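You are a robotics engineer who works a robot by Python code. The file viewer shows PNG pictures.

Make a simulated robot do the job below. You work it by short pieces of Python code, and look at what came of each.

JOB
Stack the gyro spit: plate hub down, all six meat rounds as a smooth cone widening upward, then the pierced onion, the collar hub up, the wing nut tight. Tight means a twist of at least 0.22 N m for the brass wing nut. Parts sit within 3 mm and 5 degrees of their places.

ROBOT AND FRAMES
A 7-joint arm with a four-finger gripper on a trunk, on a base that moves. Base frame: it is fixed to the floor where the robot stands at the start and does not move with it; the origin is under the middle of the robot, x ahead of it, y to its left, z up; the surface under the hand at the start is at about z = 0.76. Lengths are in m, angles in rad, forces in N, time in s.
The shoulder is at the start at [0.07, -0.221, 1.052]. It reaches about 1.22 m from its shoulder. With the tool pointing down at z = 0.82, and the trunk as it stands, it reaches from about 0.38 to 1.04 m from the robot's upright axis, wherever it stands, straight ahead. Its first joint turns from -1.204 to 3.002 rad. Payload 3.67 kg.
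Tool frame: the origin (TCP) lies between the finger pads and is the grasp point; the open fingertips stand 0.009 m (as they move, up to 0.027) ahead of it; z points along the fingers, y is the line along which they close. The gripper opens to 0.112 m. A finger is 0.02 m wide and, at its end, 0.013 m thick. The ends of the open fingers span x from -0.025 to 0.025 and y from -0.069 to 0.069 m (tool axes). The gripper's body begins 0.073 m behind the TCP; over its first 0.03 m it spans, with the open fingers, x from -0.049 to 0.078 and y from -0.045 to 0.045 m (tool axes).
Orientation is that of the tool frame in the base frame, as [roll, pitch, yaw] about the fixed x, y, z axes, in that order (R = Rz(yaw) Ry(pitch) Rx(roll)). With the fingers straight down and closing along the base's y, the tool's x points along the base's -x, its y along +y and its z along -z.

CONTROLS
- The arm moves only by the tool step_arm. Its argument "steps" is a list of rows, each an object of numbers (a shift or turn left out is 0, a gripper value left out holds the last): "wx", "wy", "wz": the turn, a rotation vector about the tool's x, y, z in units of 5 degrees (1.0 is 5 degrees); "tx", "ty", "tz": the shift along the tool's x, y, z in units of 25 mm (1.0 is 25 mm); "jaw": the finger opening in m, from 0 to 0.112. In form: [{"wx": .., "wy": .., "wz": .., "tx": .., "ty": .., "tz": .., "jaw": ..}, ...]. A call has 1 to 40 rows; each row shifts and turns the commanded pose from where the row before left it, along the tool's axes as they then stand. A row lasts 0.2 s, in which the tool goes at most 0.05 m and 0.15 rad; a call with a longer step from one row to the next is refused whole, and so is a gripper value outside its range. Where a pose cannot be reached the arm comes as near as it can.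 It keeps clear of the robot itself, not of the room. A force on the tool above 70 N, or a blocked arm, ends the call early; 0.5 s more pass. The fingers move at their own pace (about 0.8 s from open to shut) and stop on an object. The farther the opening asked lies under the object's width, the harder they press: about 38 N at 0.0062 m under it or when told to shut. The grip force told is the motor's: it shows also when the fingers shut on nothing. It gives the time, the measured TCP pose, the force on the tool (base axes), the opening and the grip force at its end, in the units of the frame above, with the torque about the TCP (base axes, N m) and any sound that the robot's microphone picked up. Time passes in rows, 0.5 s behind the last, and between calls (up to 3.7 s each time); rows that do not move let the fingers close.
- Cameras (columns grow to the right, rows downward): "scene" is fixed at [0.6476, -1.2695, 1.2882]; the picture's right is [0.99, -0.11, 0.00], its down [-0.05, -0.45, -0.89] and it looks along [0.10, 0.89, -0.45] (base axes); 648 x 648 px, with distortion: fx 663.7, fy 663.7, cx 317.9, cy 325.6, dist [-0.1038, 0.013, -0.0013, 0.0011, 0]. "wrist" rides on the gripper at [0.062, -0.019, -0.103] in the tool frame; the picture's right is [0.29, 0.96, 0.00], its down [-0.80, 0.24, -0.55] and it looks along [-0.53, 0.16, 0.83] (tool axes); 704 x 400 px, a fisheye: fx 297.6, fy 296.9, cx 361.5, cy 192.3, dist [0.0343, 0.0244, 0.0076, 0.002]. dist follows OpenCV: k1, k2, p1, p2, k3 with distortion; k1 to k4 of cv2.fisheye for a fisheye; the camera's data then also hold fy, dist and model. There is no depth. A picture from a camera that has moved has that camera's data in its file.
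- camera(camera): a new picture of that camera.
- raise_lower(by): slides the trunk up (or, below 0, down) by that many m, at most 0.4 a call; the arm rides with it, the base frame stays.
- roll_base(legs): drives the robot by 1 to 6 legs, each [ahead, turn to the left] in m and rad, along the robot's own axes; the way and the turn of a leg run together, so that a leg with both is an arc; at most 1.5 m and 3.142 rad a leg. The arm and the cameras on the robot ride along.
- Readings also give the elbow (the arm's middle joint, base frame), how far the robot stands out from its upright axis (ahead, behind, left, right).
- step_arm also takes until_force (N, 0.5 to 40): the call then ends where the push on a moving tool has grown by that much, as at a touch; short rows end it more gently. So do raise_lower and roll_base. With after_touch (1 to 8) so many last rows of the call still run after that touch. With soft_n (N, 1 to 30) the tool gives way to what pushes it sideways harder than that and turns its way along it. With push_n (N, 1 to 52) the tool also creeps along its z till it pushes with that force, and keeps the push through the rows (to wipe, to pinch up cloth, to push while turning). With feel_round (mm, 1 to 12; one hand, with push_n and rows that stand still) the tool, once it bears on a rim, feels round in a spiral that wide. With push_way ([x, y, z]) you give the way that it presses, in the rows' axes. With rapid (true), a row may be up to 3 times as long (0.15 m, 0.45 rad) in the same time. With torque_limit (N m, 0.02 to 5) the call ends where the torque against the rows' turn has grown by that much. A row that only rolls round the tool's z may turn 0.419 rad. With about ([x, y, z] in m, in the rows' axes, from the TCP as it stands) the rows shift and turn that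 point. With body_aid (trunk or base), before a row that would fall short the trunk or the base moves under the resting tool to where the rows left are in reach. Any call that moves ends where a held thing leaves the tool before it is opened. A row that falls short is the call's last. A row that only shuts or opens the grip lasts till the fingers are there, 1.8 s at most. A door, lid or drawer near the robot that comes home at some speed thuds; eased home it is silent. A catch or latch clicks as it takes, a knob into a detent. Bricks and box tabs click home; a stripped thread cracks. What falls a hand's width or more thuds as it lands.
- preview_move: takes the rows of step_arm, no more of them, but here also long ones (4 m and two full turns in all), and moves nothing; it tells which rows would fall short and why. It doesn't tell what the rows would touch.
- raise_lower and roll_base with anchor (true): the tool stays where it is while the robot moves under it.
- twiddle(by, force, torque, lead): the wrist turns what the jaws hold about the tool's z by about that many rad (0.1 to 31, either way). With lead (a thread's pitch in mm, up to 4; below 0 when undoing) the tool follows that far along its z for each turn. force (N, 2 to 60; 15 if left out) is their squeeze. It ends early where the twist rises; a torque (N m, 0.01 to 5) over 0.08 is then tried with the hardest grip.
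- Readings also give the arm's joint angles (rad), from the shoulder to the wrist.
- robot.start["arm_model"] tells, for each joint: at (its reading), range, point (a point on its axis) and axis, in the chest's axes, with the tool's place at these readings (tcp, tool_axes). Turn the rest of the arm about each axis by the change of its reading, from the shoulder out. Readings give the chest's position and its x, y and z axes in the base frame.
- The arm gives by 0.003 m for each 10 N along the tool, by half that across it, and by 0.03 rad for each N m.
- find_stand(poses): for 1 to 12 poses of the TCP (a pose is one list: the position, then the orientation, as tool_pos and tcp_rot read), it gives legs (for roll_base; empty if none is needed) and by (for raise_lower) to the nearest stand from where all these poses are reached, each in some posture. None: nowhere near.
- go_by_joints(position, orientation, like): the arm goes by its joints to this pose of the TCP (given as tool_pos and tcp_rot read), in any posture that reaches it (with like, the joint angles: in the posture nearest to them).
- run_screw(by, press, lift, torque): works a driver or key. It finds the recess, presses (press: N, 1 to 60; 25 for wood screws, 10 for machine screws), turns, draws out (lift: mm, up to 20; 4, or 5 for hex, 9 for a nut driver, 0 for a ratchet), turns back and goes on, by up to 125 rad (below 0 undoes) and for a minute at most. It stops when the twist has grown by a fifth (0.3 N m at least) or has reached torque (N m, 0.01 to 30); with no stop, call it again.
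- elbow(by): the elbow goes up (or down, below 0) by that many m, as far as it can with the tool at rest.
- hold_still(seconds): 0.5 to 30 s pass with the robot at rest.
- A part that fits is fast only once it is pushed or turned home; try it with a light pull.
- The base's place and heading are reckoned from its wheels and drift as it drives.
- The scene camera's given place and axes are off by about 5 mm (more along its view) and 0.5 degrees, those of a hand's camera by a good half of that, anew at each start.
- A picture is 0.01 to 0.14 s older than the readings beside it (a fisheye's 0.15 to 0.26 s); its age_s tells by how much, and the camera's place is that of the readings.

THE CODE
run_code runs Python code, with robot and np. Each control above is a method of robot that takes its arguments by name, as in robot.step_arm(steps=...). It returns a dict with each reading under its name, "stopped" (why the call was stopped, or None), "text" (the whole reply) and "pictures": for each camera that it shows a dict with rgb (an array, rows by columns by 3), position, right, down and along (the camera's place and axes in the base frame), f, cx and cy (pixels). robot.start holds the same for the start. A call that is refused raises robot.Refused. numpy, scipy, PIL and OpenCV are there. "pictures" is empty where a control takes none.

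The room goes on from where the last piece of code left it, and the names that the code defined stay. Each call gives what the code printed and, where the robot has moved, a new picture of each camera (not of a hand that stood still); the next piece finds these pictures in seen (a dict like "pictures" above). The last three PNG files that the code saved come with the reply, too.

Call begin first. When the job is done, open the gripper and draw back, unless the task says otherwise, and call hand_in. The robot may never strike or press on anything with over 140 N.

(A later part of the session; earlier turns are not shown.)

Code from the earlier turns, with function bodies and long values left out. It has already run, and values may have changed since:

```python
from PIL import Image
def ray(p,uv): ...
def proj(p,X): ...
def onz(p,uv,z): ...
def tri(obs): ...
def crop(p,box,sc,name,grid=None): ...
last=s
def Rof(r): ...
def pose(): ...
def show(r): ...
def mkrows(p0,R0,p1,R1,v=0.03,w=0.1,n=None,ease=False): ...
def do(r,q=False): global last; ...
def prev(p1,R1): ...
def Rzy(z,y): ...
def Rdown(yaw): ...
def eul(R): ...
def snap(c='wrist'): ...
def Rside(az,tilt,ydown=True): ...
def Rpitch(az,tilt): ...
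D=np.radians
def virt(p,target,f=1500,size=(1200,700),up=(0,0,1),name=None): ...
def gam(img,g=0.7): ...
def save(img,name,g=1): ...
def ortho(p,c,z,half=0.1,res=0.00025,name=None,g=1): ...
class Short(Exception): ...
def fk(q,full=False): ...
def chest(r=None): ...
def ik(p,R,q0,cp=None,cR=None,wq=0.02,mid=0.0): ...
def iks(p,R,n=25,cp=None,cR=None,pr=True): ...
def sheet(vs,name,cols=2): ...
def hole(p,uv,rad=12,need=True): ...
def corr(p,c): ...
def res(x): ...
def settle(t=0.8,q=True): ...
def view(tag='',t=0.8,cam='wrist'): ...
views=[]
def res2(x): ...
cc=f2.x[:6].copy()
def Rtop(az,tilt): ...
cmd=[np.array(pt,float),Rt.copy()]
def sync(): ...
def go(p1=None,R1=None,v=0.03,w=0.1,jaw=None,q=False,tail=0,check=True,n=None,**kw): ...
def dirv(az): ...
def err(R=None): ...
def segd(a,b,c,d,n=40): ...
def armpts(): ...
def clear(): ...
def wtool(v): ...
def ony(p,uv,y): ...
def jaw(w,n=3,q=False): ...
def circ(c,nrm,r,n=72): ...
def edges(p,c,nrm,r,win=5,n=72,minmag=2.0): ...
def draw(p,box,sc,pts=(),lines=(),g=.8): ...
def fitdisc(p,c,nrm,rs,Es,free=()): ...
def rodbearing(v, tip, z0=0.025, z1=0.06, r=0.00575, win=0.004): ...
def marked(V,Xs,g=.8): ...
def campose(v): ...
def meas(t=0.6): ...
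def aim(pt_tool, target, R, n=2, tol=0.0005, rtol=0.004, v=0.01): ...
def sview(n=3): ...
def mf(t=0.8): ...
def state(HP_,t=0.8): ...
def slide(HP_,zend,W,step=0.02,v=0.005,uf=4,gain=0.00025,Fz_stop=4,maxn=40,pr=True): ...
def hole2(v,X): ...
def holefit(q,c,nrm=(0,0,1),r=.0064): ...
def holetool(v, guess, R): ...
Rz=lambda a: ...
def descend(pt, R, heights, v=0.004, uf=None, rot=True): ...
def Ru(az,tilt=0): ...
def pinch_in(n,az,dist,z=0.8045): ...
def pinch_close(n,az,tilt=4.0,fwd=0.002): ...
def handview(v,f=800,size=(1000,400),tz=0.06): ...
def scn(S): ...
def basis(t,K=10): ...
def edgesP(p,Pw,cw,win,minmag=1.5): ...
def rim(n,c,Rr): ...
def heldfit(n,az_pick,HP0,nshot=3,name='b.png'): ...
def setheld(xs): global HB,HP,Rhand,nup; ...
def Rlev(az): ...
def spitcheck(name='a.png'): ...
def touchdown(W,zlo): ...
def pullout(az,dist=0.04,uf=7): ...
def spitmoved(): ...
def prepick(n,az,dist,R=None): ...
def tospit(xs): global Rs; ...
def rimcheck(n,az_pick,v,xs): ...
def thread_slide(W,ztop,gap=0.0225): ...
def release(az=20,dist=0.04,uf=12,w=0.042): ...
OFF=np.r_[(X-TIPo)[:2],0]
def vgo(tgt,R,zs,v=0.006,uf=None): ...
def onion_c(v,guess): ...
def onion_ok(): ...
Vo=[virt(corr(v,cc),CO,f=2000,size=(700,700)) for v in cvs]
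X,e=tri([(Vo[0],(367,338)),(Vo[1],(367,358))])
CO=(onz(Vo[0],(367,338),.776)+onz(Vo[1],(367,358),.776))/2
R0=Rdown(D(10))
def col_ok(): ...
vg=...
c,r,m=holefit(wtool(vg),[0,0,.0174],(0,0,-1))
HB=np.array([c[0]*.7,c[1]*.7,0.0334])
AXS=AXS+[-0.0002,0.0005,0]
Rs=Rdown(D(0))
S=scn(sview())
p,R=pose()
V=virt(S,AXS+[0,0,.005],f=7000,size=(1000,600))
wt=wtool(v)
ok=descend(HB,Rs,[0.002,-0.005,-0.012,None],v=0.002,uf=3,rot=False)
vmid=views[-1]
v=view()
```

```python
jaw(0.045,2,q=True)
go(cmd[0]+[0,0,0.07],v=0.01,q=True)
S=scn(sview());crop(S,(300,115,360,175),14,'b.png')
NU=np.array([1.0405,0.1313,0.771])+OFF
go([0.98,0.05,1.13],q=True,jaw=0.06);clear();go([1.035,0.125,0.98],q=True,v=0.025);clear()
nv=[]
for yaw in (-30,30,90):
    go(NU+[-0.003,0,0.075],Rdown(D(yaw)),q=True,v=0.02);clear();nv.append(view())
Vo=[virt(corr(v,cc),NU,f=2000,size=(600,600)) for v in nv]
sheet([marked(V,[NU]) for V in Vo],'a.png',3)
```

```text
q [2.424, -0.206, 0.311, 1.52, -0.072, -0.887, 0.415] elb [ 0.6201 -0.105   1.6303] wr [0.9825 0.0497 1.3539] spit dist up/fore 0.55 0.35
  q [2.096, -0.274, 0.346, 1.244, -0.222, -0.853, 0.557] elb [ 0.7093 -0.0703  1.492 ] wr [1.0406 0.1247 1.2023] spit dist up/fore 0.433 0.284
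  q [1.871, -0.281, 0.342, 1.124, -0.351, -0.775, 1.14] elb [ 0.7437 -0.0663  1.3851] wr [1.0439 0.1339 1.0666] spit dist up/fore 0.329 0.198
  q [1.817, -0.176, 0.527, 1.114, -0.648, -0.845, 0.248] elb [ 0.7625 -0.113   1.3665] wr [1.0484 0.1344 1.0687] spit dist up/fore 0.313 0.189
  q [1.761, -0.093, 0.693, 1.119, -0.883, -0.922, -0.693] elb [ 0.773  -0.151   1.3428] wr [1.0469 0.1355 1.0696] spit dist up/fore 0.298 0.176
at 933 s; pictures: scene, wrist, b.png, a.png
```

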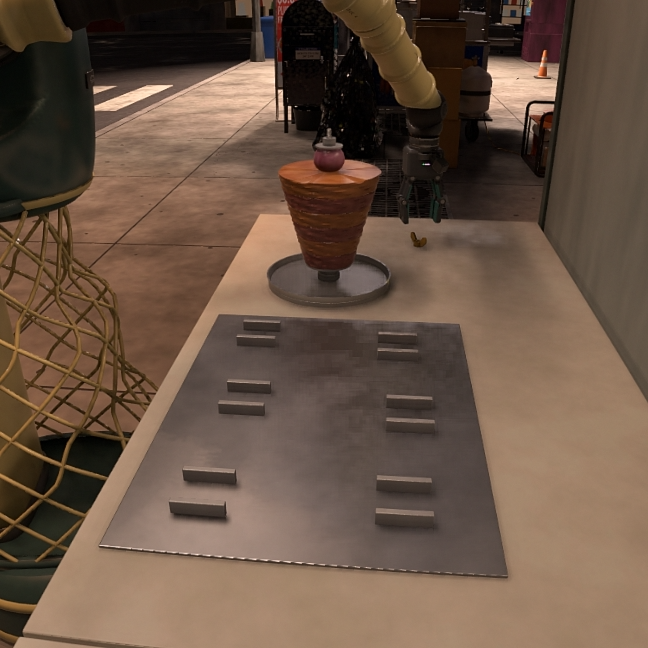

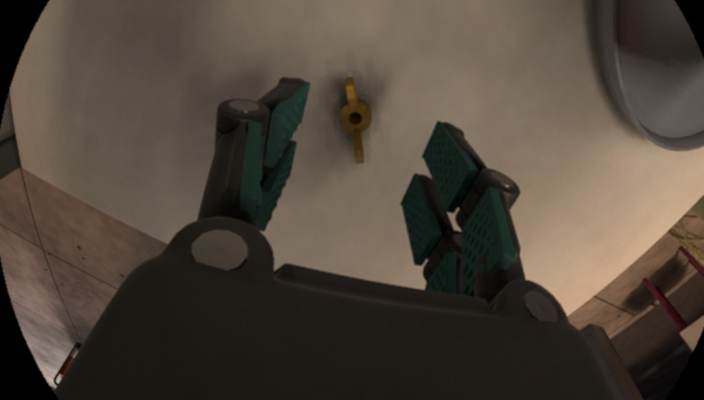

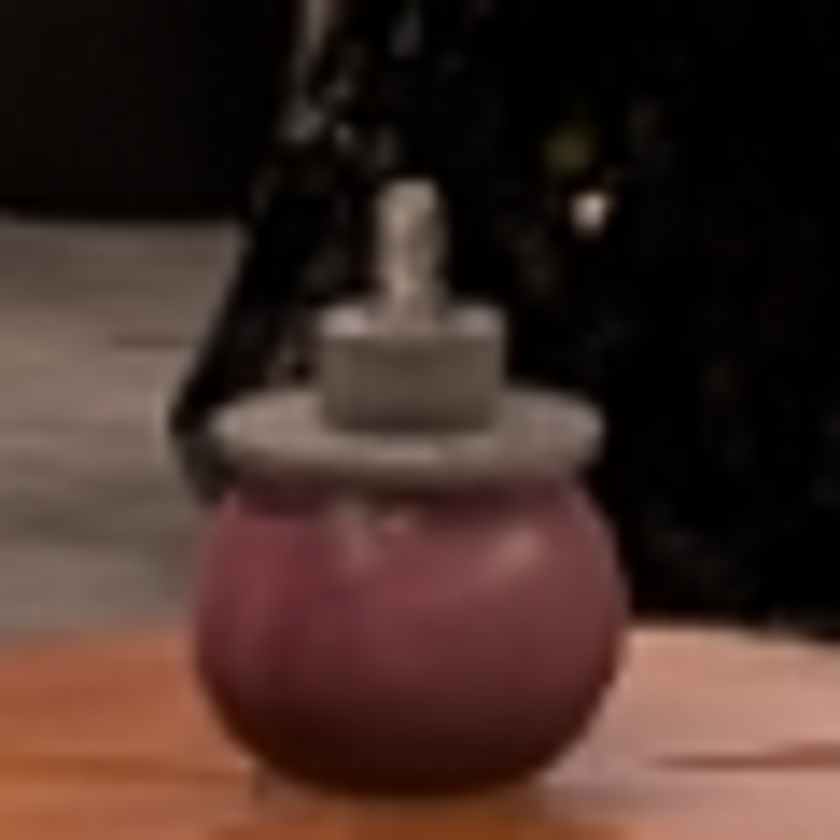

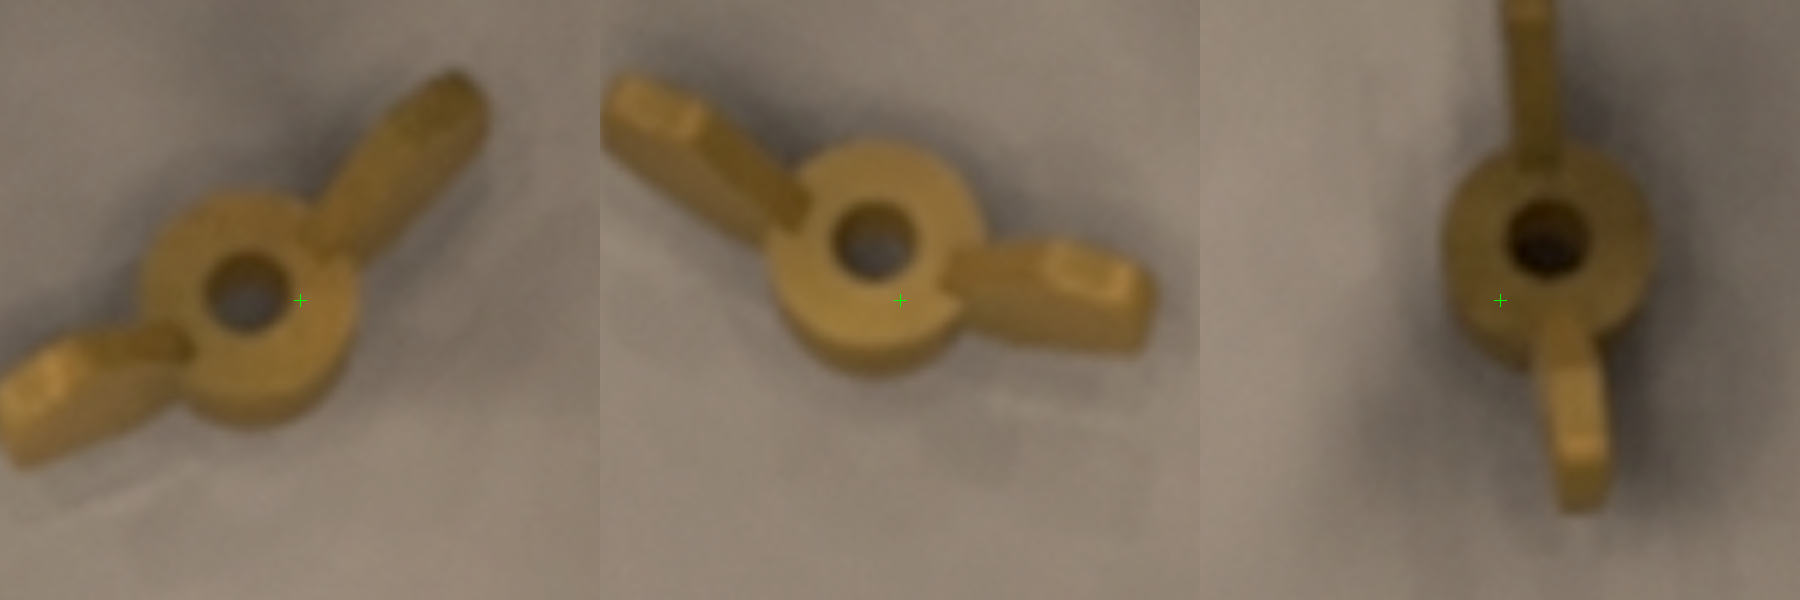

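```python
NC,e=tri([(Vo[0],(248,292)),(Vo[1],(275,240)),(Vo[2],(347,239))]);print(NC,e)
Wa,e=tri([(Vo[0],(35,385)),(Vo[1],(55,105)),(Vo[2],(330,5))]);print(Wa,e)
Wb,e=tri([(Vo[0],(440,100)),(Vo[1],(487,272)),(Vo[2],(382,440))]);print(Wb,e)
wa=np.degrees(np.arctan2(*(Wa-Wb)[[1,0]]));print(wa,np.linalg.norm(Wa-Wb))
R0=Rdown(D(wa))
go([NC[0],NC[1],0.83],R0,v=0.008,q=True,jaw=0.034);v=view();clear()
V=virt(corr(v,cc),NC,f=1500,size=(600,700));Image.fromarray(marked(V,[NC,Wa,Wb])).save('a.png')
```

```text
[1.0479 0.1386 0.7733] [array([-9.8, -6.2]), array([-1. , -0.8]), array([-10.1,   7. ])]
[1.0405 0.1589 0.7817] [array([-6.7, -3.1]), array([6.1, 7.4]), array([-2.4, -4.6])]
[1.0568 0.1187 0.7859] [array([-13.4,   0.1]), array([16.5,  3.7]), array([-11.8,  -4.8])]
112.03931129698383 0.0435821011857679
  q [1.71, -0.087, 0.733, 1.073, -0.941, -0.941, -1.066] elb [ 0.7761 -0.1529  1.3177] wr [1.0529 0.1387 1.053 ] spit dist up/fore 0.275 0.162
at 935 s; pictures: scene, wrist, a.png
```

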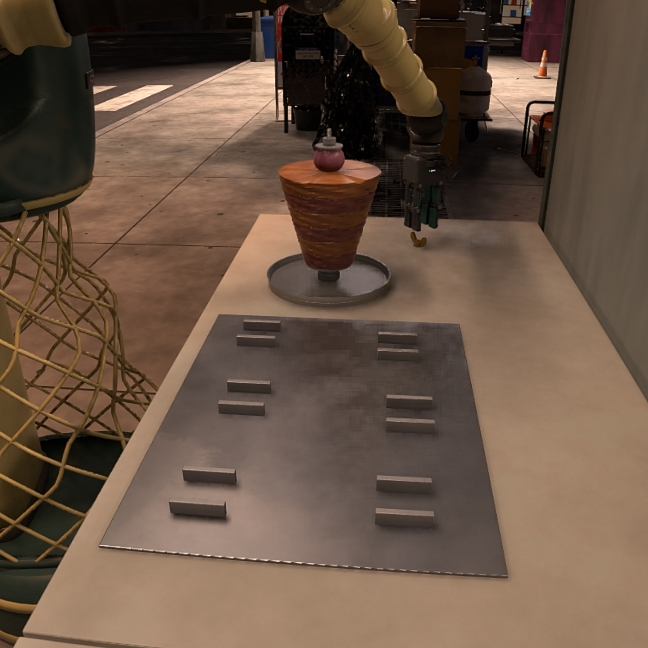

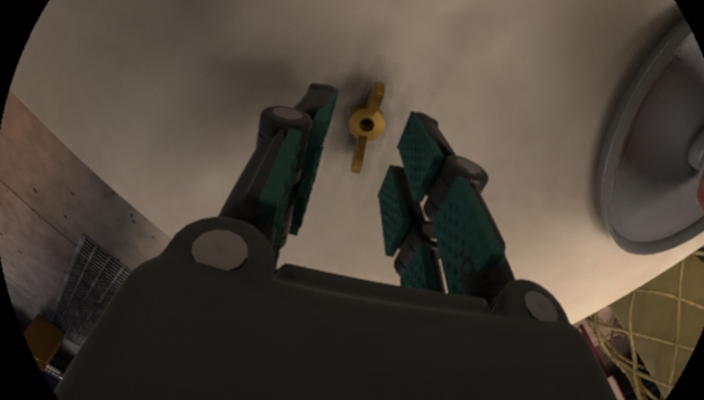

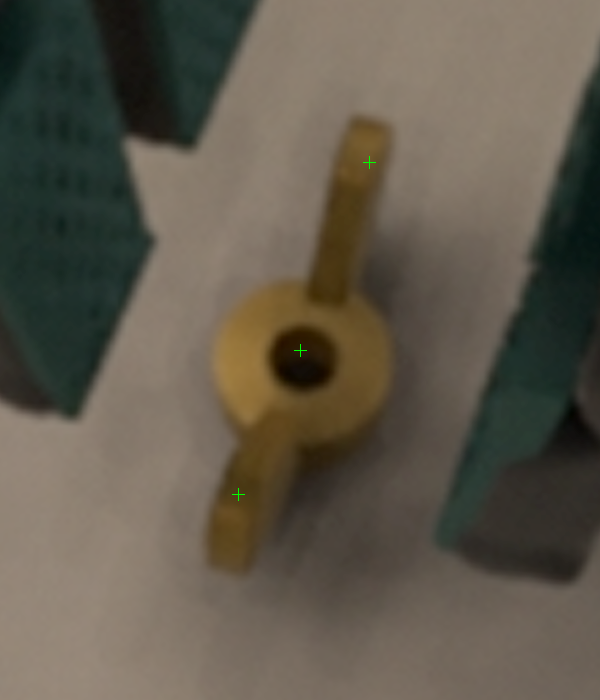

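```python
NC=(NC+onz(V,(302,358),.772))/2;NC[2]=.772;print(NC)
vgo(NC,R0,[0.805,0.7905],v=0.004,uf=3);clear()
c,r,m=holefit(corr(views[-1],cc),NC,r=.004);print(c,r,m)
p,R=pose();print('in tool',holefit(wtool(views[-1]),R.T@(c-p),(0,0,-1),r=.004))
if np.linalg.norm(c-NC)<0.003 and m<0.15:
    jaw(0.026,1,q=True);jaw(0.010);vg=view();pg=pose()
    go(cmd[0]+[0,0,0.03],v=0.006,q=True);v=view();print(last['width'],last['grasp_force'],last['mean force'])
    sheet([draw(x,(290,80,430,220),5) for x in (vg,v)],'a.png')
```

```text
[1.0482 0.1385 0.772 ]
  at [1.052  0.1401 0.831 ] [3.9 1.7] [-1.3  1.4  4.1] [-0.04, 0.26, -0.1]
  at [1.0486 0.1393 0.8037] [0.5 0.9] [-2.1  1.7  3.9] [0.18, -0.18, 0.11]
  end [1.0482 0.1398 0.7913] [0.1 1.3] [-1.8  1.3  3.1]
  q [1.663, -0.099, 0.717, 1.047, -0.956, -0.913, -1.065] elb [ 0.7761 -0.1465  1.2879] wr [1.0478 0.1395 1.0121] spit dist up/fore 0.246 0.134
[1.0477 0.1395 0.772 ] 0.004215593428048783 0.034693571720355657
in tool (array([0.0013, 0.0001, 0.0183]), np.float64(0.004124366624461739), np.float64(0.004854475161599186))
t 941.6 pos [1.0479, 0.1395, 0.7915] rot [-3.139, 0.001, -1.19] F [-0.8, -0.5, 0.2] T [0.0, -0.04, 0.0] w 0.0169 g 22.4 stop None
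   > mean force: [0.02, 0.04, 0.16]
   > joints allow a turn about the tool's z of: [4.538, -1.92]
0.0169 22.6 [0.33, 0.15, -0.42]
at 945 s; pictures: scene, wrist, a.png
```

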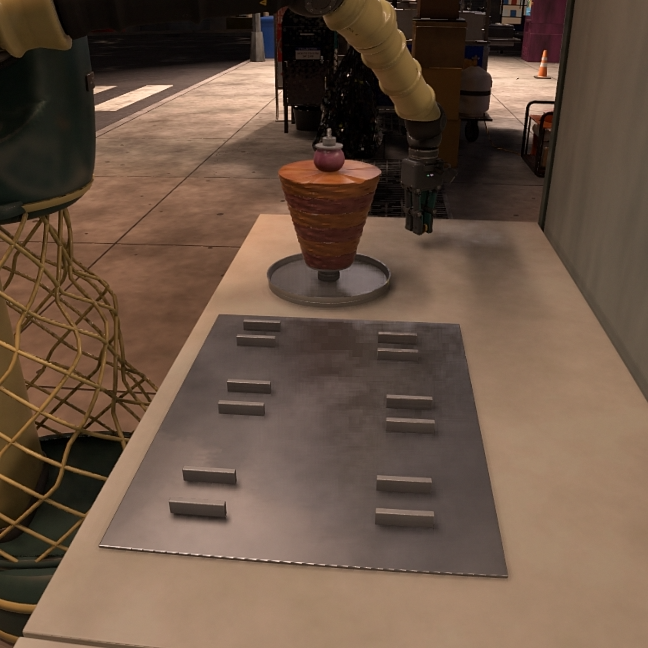

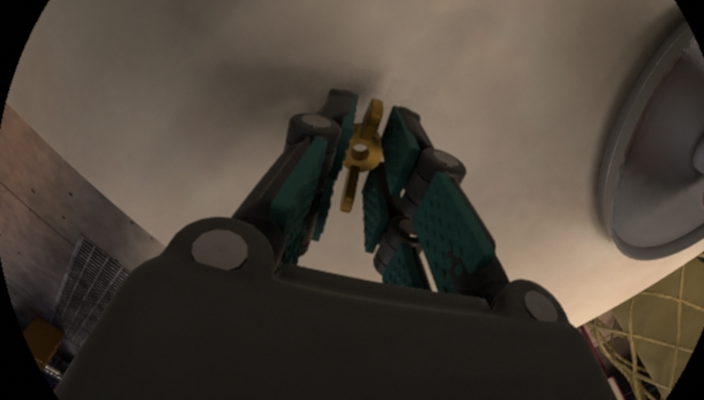

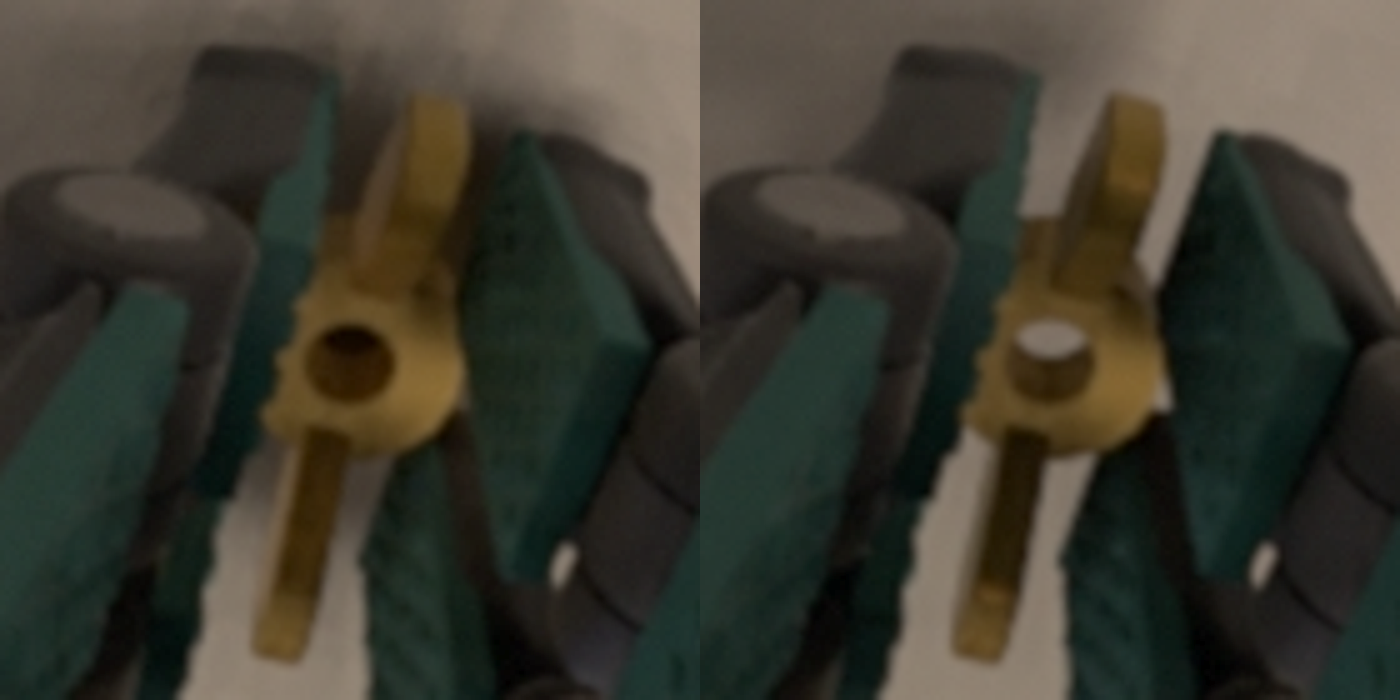

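```python
jaw(0.0,2,q=True);print(last['width'],last['grasp_force'])
c,r,m=holefit(wtool(view()),[0,0,.0195],(0,0,-1),r=.004);print(c,r,m)
HB=np.array([c[0]*.5,c[1]*.5,0.0312])
AXS=np.array([0.8156,-0.0535,1.0643]);TIP=AXS.copy()
go([1.04,0.13,0.95],v=0.02,q=True);go([1.0,0.09,1.14],v=0.025,q=True);clear()
Rs=Rdown(D(165))
go(AXS+[0,0,0.04]-Rs@HB,Rs,v=0.02,q=True);clear()
descend(HB,Rs,[0.027,0.016,0.008,None])
def nutcheck():
    S=scn(sview(4));p,R=pose();V=virt(S,AXS,f=9000,size=(700,700));a=marked(V,[AXS,p+R@HB],.6)
    v=views[-1];wt=wtool(v);zt=(R.T@(AXS-p))[2]
    b=draw(v,(310,70,410,170),7,[],[proj(wt,circ([HB[0],HB[1],zt],[0,0,1],.0035)),proj(wt,circ([HB[0],HB[1],zt+.017],[0,0,1],.012)),proj(wt,circ([HB[0],HB[1],zt+.030],[0,0,1],.025))],g=.7)
    Image.fromarray(np.concatenate([a,b],1)).save('a.png')
nutcheck()
```

```text
0.0169 23.1
[0.0004 0.0004 0.0195] 0.004241289200803041 0.02299659034431722
  q [2.15, 0.108, 0.864, 1.41, -0.829, -1.15, -1.031] elb [ 0.7083 -0.2491  1.536 ] wr [1.0014 0.0919 1.364 ] spit dist up/fore 0.497 0.366
  q [2.288, 0.496, 0.901, 2.033, -1.082, -1.096, -1.674] elb [ 0.6295 -0.4447  1.5635] wr [ 0.8174 -0.0513  1.3594] spit dist up/fore 0.581 0.295
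  at [ 4.5  2.4 41.7] rot [1.5 1.2 6.5] F [-0.16, 0.12, -0.4]
  at [-1.   0.3 26.5] rot [-0.9  1.3 -1.7] F [0.01, 0.14, -0.59]
  at [ 0.6  0.7 15.9] rot [-1.4  0.3 -1.1] F [-0.21, -0.17, -0.1]
  at [0.6 0.8 8.4] rot [-1.2  0.4 -1. ] F [0.15, 0.13, -0.51]
at 958 s; pictures: scene, wrist, a.png
```

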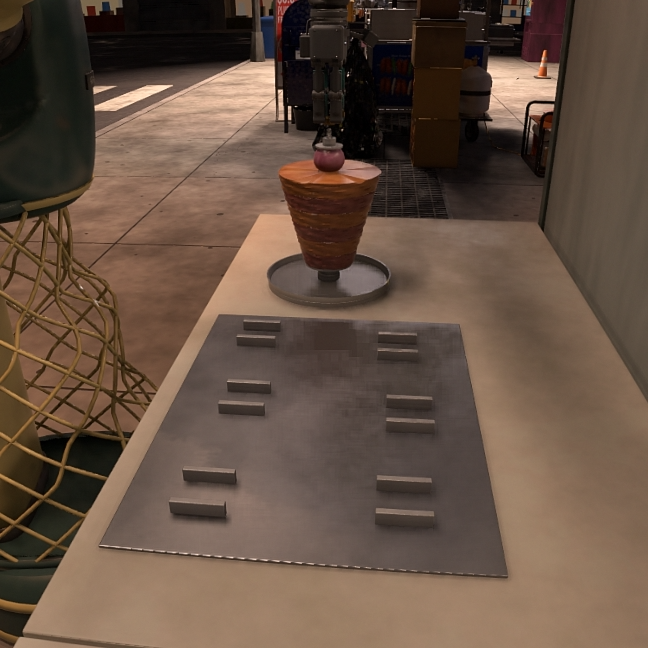

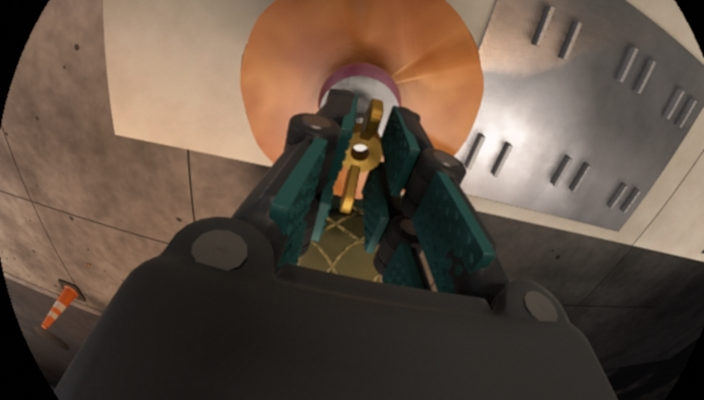

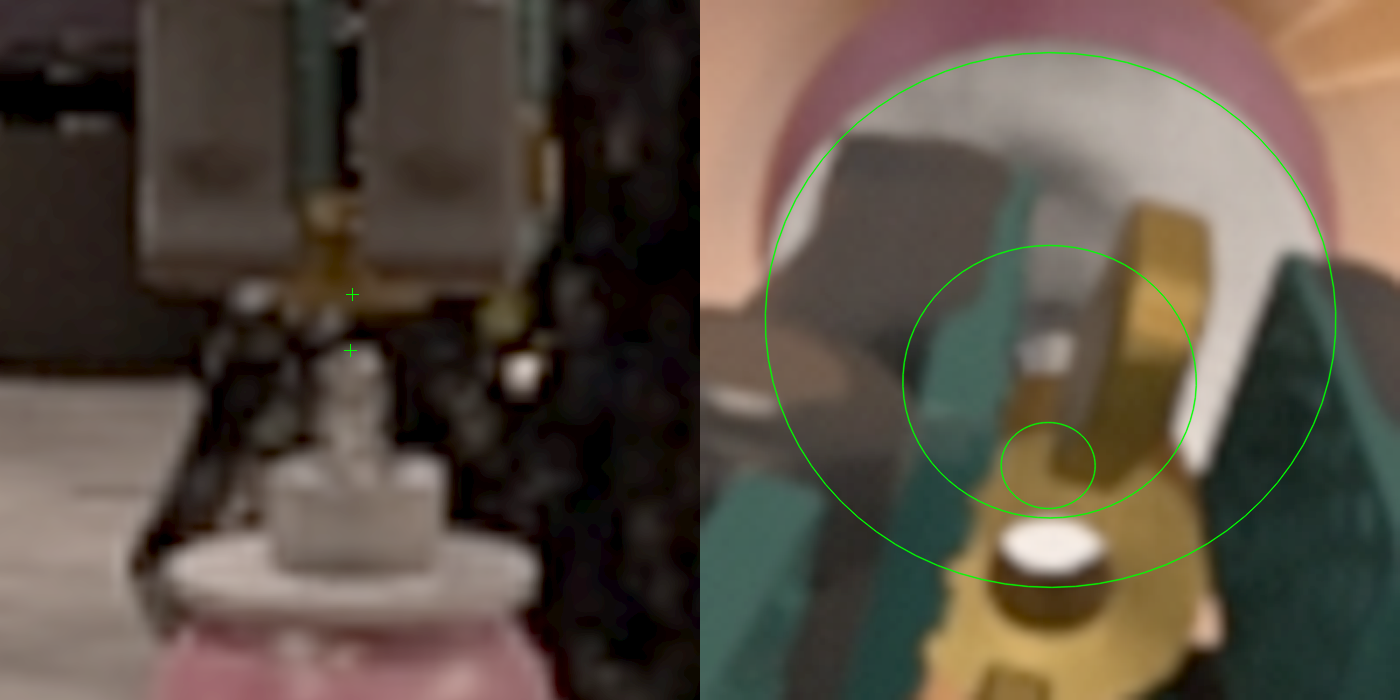

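```python
descend(HB,Rs,[0.003,None],v=0.002,uf=3,rot=False)
p,R=pose();e=AXS-(p+R@HB)
r=go(cmd[0]+np.r_[e[:2]*0.6,-0.008],v=0.0008,until_force=3)
p,R,v=meas();print((p+R@HB-AXS)*1000,last['mean force'],last['torque'])
nutcheck()
```

```text
at [0.6 0.7 8.5] rot [-1.2  0.4 -1. ] F [0.05, -0.19, -0.43]
  at [-1.7 -1.3  2.6] rot [-1.7  0.3 -0.8] F [0.31, 0.06, -0.27]
t 962.9 pos [0.8156, -0.0536, 1.09] rot [-3.139, 0.001, -0.26] F [-1.0, 1.7, -0.2] T [0.02, -0.01, 0.02] w 0.0169 g 22.5 stop None
   > joints allow a turn about the tool's z of: [4.712, -1.396]
[ 0.3609  0.0576 -5.4499] [-0.08, 1.73, -0.38] [0.03, -0.02, 0.02]
at 964 s; pictures: scene, wrist, a.png
```

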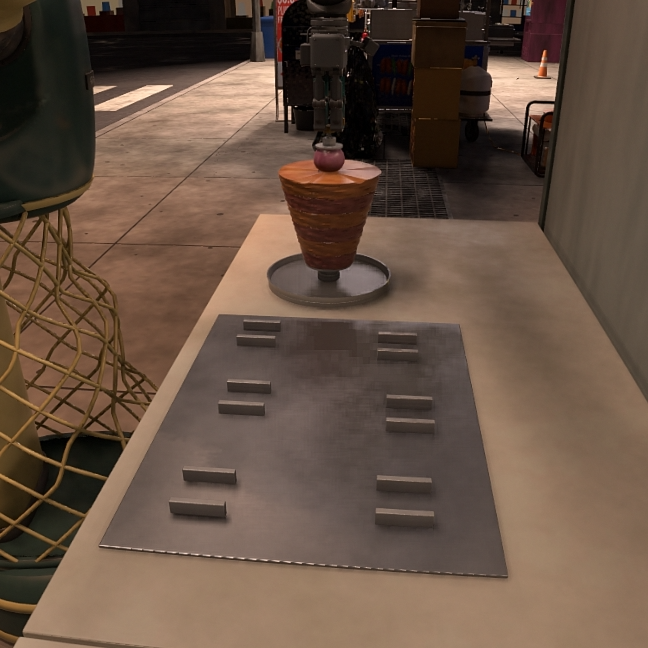

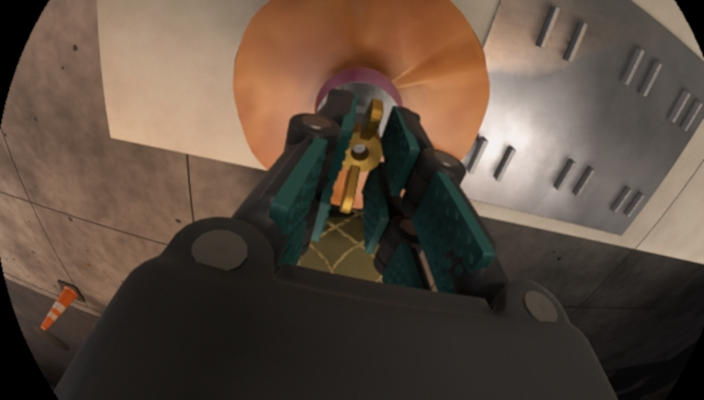

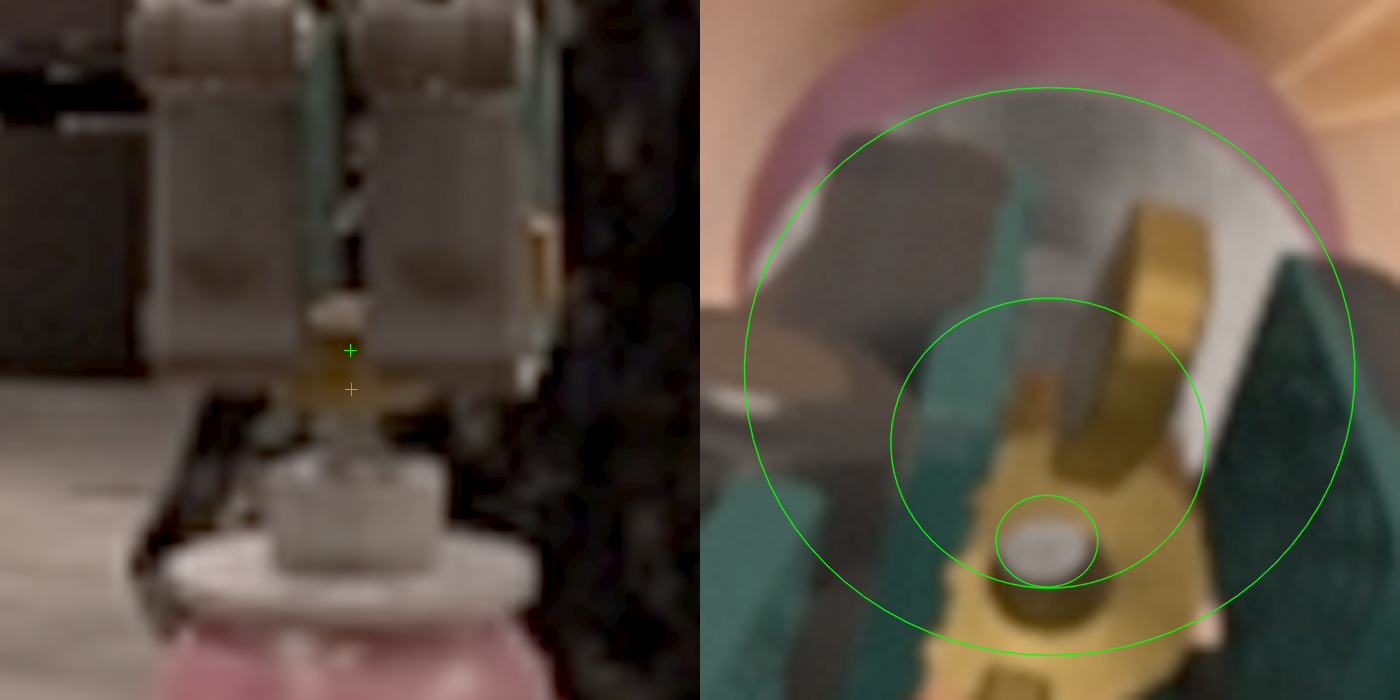

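```python
r=go(cmd[0]+[0,0.0004,-0.008],v=0.0008,until_force=3.5)
p,R,v=meas();print((p+R@HB-AXS)*1000,last['mean force'],last['torque'])
nutcheck()
```

```text
t 965.7 pos [0.8151, -0.0546, 1.0837] rot [-3.137, -0.002, -0.262] F [2.2, 2.8, -0.6] T [0.07, -0.03, -0.01] w 0.0169 g 23.6 stop stopped in row 8: the force on the tool changed by as much as was asked; the commanded pose now lies on the row's line, as far along as the tool got
   > joints allow a turn about the tool's z of: [4.712, -1.396]
   > stopped in row 8: the force on the tool changed by as much as was asked; the commanded pose now lies on the row's line, as far along as the tool got
[  0.0611  -0.2269 -11.423 ] [2.53, 2.85, -1.07] [0.07, -0.04, 0.04]
at 966 s; pictures: scene, wrist, a.png
```

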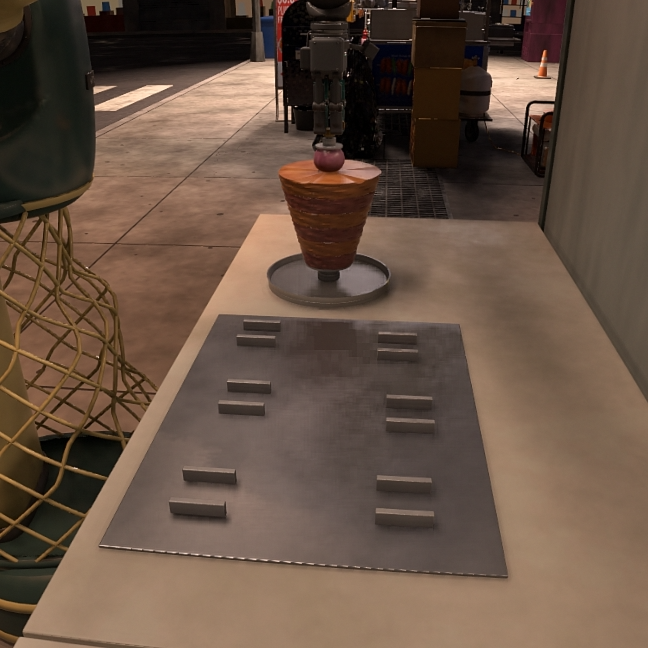

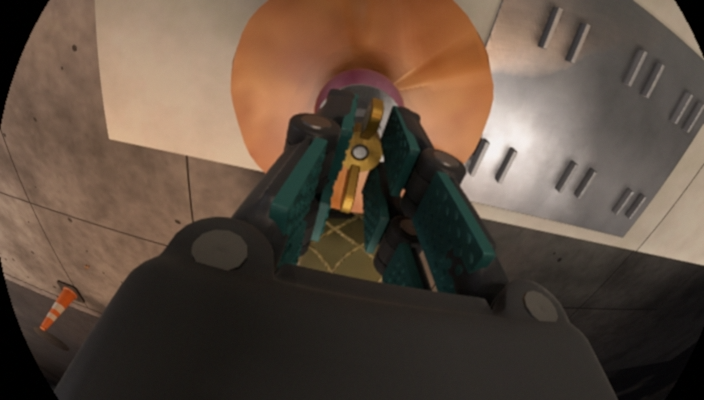

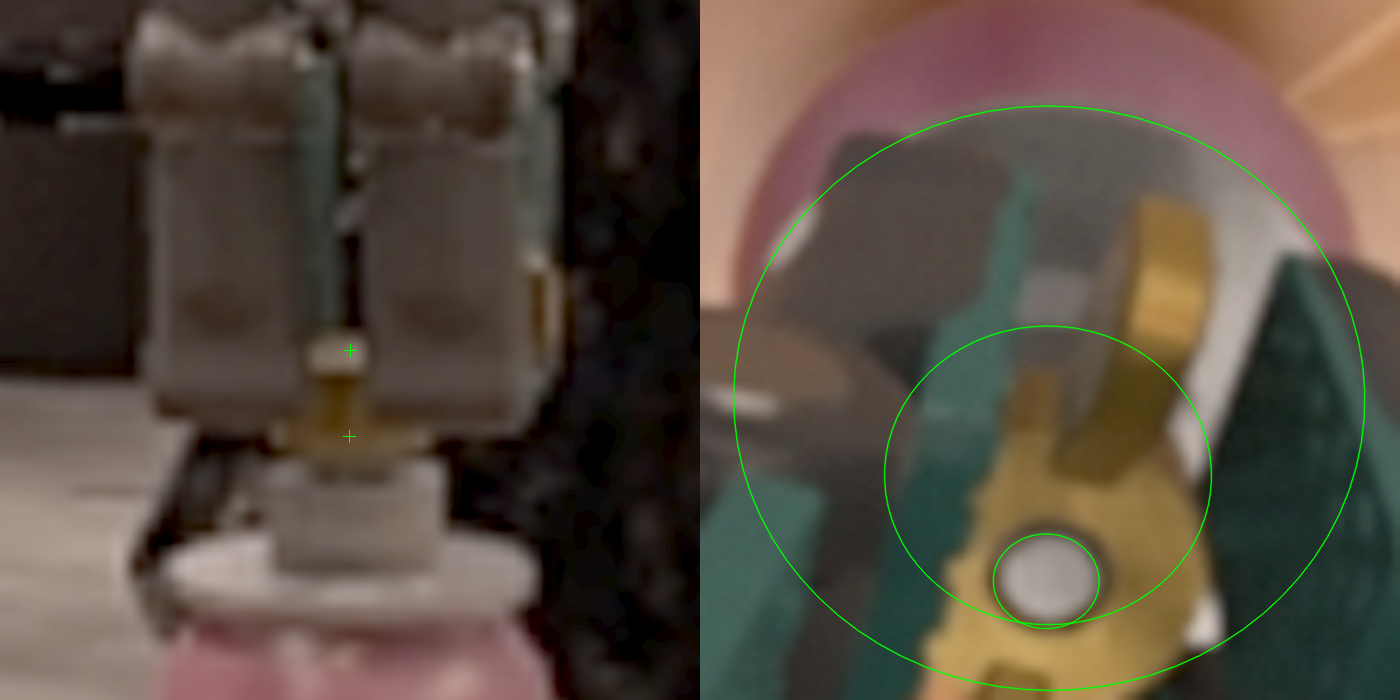

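```python
def st(tag=''):
    p,R,v=meas();F=np.array(last['mean force']);print(tag,np.round((p+R@HB-AXS)*1000,1),'F',F,'T',last['torque'],'w',last['width'],'j7',last['joint angles'][6]);return F
go(cmd[0]+[0.0006,0.0007,0],q=True);F=st('eased')
r=go(cmd[0]+[0,0,-0.003],v=0.0005,until_force=4);F=st('pushed')
```

```text
eased [  0.1  -0.3 -11.4] F [-0.49  1.88 -2.  ] T [0.02, -0.01, 0.02] w 0.0169 j7 -1.641
t 969.0 pos [0.8152, -0.0546, 1.0837] rot [-3.142, 0.001, -0.261] F [-1.0, 0.9, 0.6] T [-0.01, 0.04, 0.06] w 0.0169 g 22.6 stop stopped in row 6: the force on the tool changed by as much as was asked; the commanded pose now lies on the row's line, as far along as the tool got
   > joints allow a turn about the tool's z of: [4.712, -1.396]
   > stopped in row 6: the force on the tool changed by as much as was asked; the commanded pose now lies on the row's line, as far along as the tool got
pushed [  0.2  -0.5 -11. ] F [-2.49  1.85  0.71] T [-0.01, 0.03, 0.0] w 0.0169 j7 -1.642
at 970 s; pictures: scene, wrist
```

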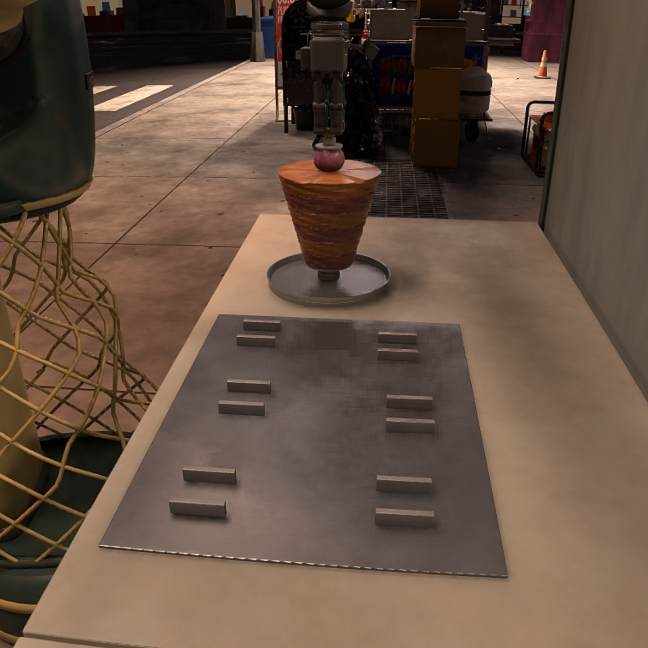

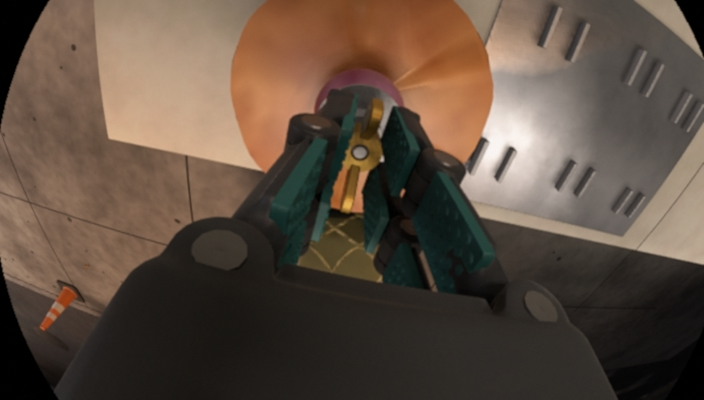

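```python
def turn(ang,lim=None,step=0.13,lead=0.00125,lat=None,**kw):
    n=int(np.ceil(abs(ang)/step));p0,R0=cmd;R1=R0@Rz(ang);p1=p0+R0[:,2]*lead*ang/(2*np.pi)
    if lat is not None: p1=p1+lat
    rows=mkrows(p0,R0,p1,R1,n=n)
    if lim: kw['torque_limit']=lim
    r=do(robot.step_arm(steps=rows,**kw),True)
    if r['stopped'] or 'out of reach' in r['text']:
        show(r);p,R=pose();cmd[0]=p0 if lat is None else p0+lat*.5;cmd[1]=R
    else: cmd[0],cmd[1]=p1,R1
    return r
F=np.array(last['mean force'])
for i in range(2):
    r=turn(np.pi/2,0.15,lat=np.clip(F*[1,1,0]*0.0002,-.0007,.0007));F=st(f'q{i}')
    if r['stopped']: break
print(last['joint angles']);nutcheck()
```

```text
q0 [  0.7  -0.6 -12. ] F [-0.52  1.24  0.18] T [-0.02, 0.03, 0.0] w 0.0169 j7 -0.25
q1 [  0.4  -0.6 -12. ] F [-0.76  0.28  0.32] T [-0.01, -0.02, 0.02] w 0.0169 j7 0.902
[2.56, 0.023, 0.375, 2.054, -0.403, -0.581, 0.902]
at 977 s; pictures: scene, wrist, a.png
```

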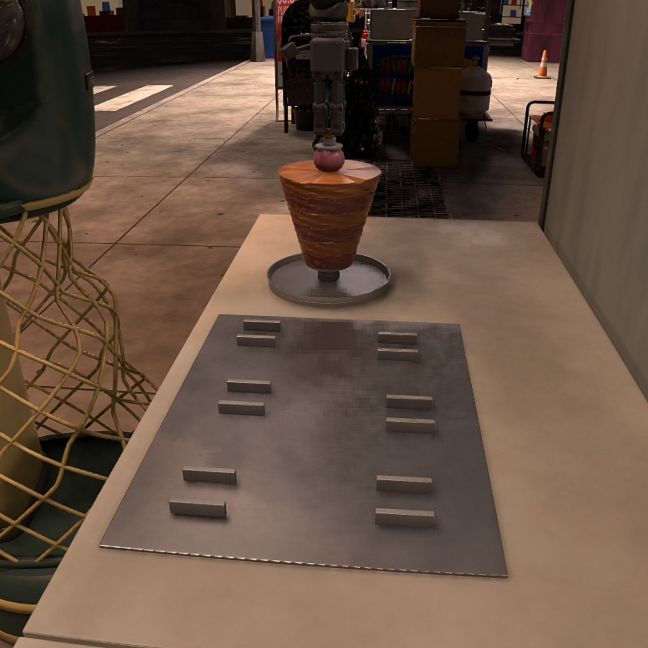

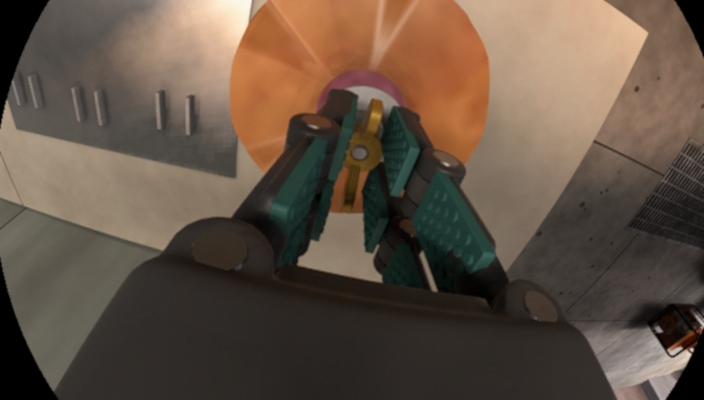

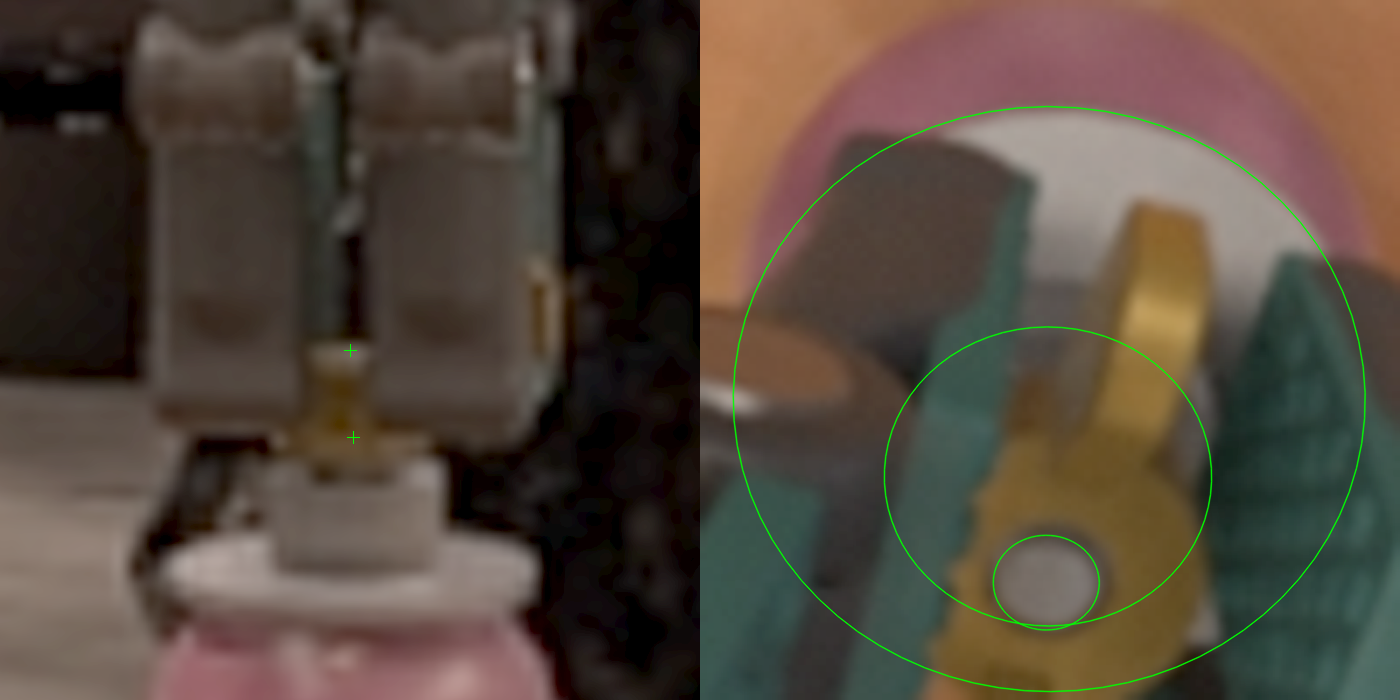

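```python
total=np.pi
def regrip():
    jaw(0.072,1,q=True)
    turn(-np.pi,None,step=0.14,lead=0)
    p,R,v=meas();e=np.array([0.8159,-0.0540,0])-(p+R@HB);e[2]=0
    if np.abs(e).max()>0.0009: go(cmd[0]+e*0.6,q=True)
    jaw(0.026,0,q=True);jaw(0.0,2,q=True)
    return st('regrip')
r=turn(np.pi/2,0.15,step=0.1);F=st('q2');total+=np.pi/2
F=regrip();nutcheck()
for i in range(2):
    r=turn(np.pi/2,0.15,step=0.1,lat=np.clip(F*0.0002,-.0007,.0007));F=st(f'q{i}');total+=np.pi/2
    if r['stopped']: break
```

```text
q2 [  0.5  -0.7 -12.8] F [-1.14 -2.99 -1.97] T [-0.05, 0.0, 0.05] w 0.0169 j7 1.953
regrip [ -0.   -0.9 -12.6] F [-3.16 -0.57  0.5 ] T [-0.03, 0.02, 0.04] w 0.0165 j7 -0.211
q0 [ -0.1  -0.5 -12.6] F [-3.34  1.56 -0.12] T [0.03, 0.07, -0.01] w 0.0165 j7 0.967
q1 [  0.4   0.1 -12.9] F [-4.54  4.09 -0.03] T [0.09, 0.06, 0.05] w 0.0165 j7 1.965
at 999 s; pictures: scene, wrist, a.png
```

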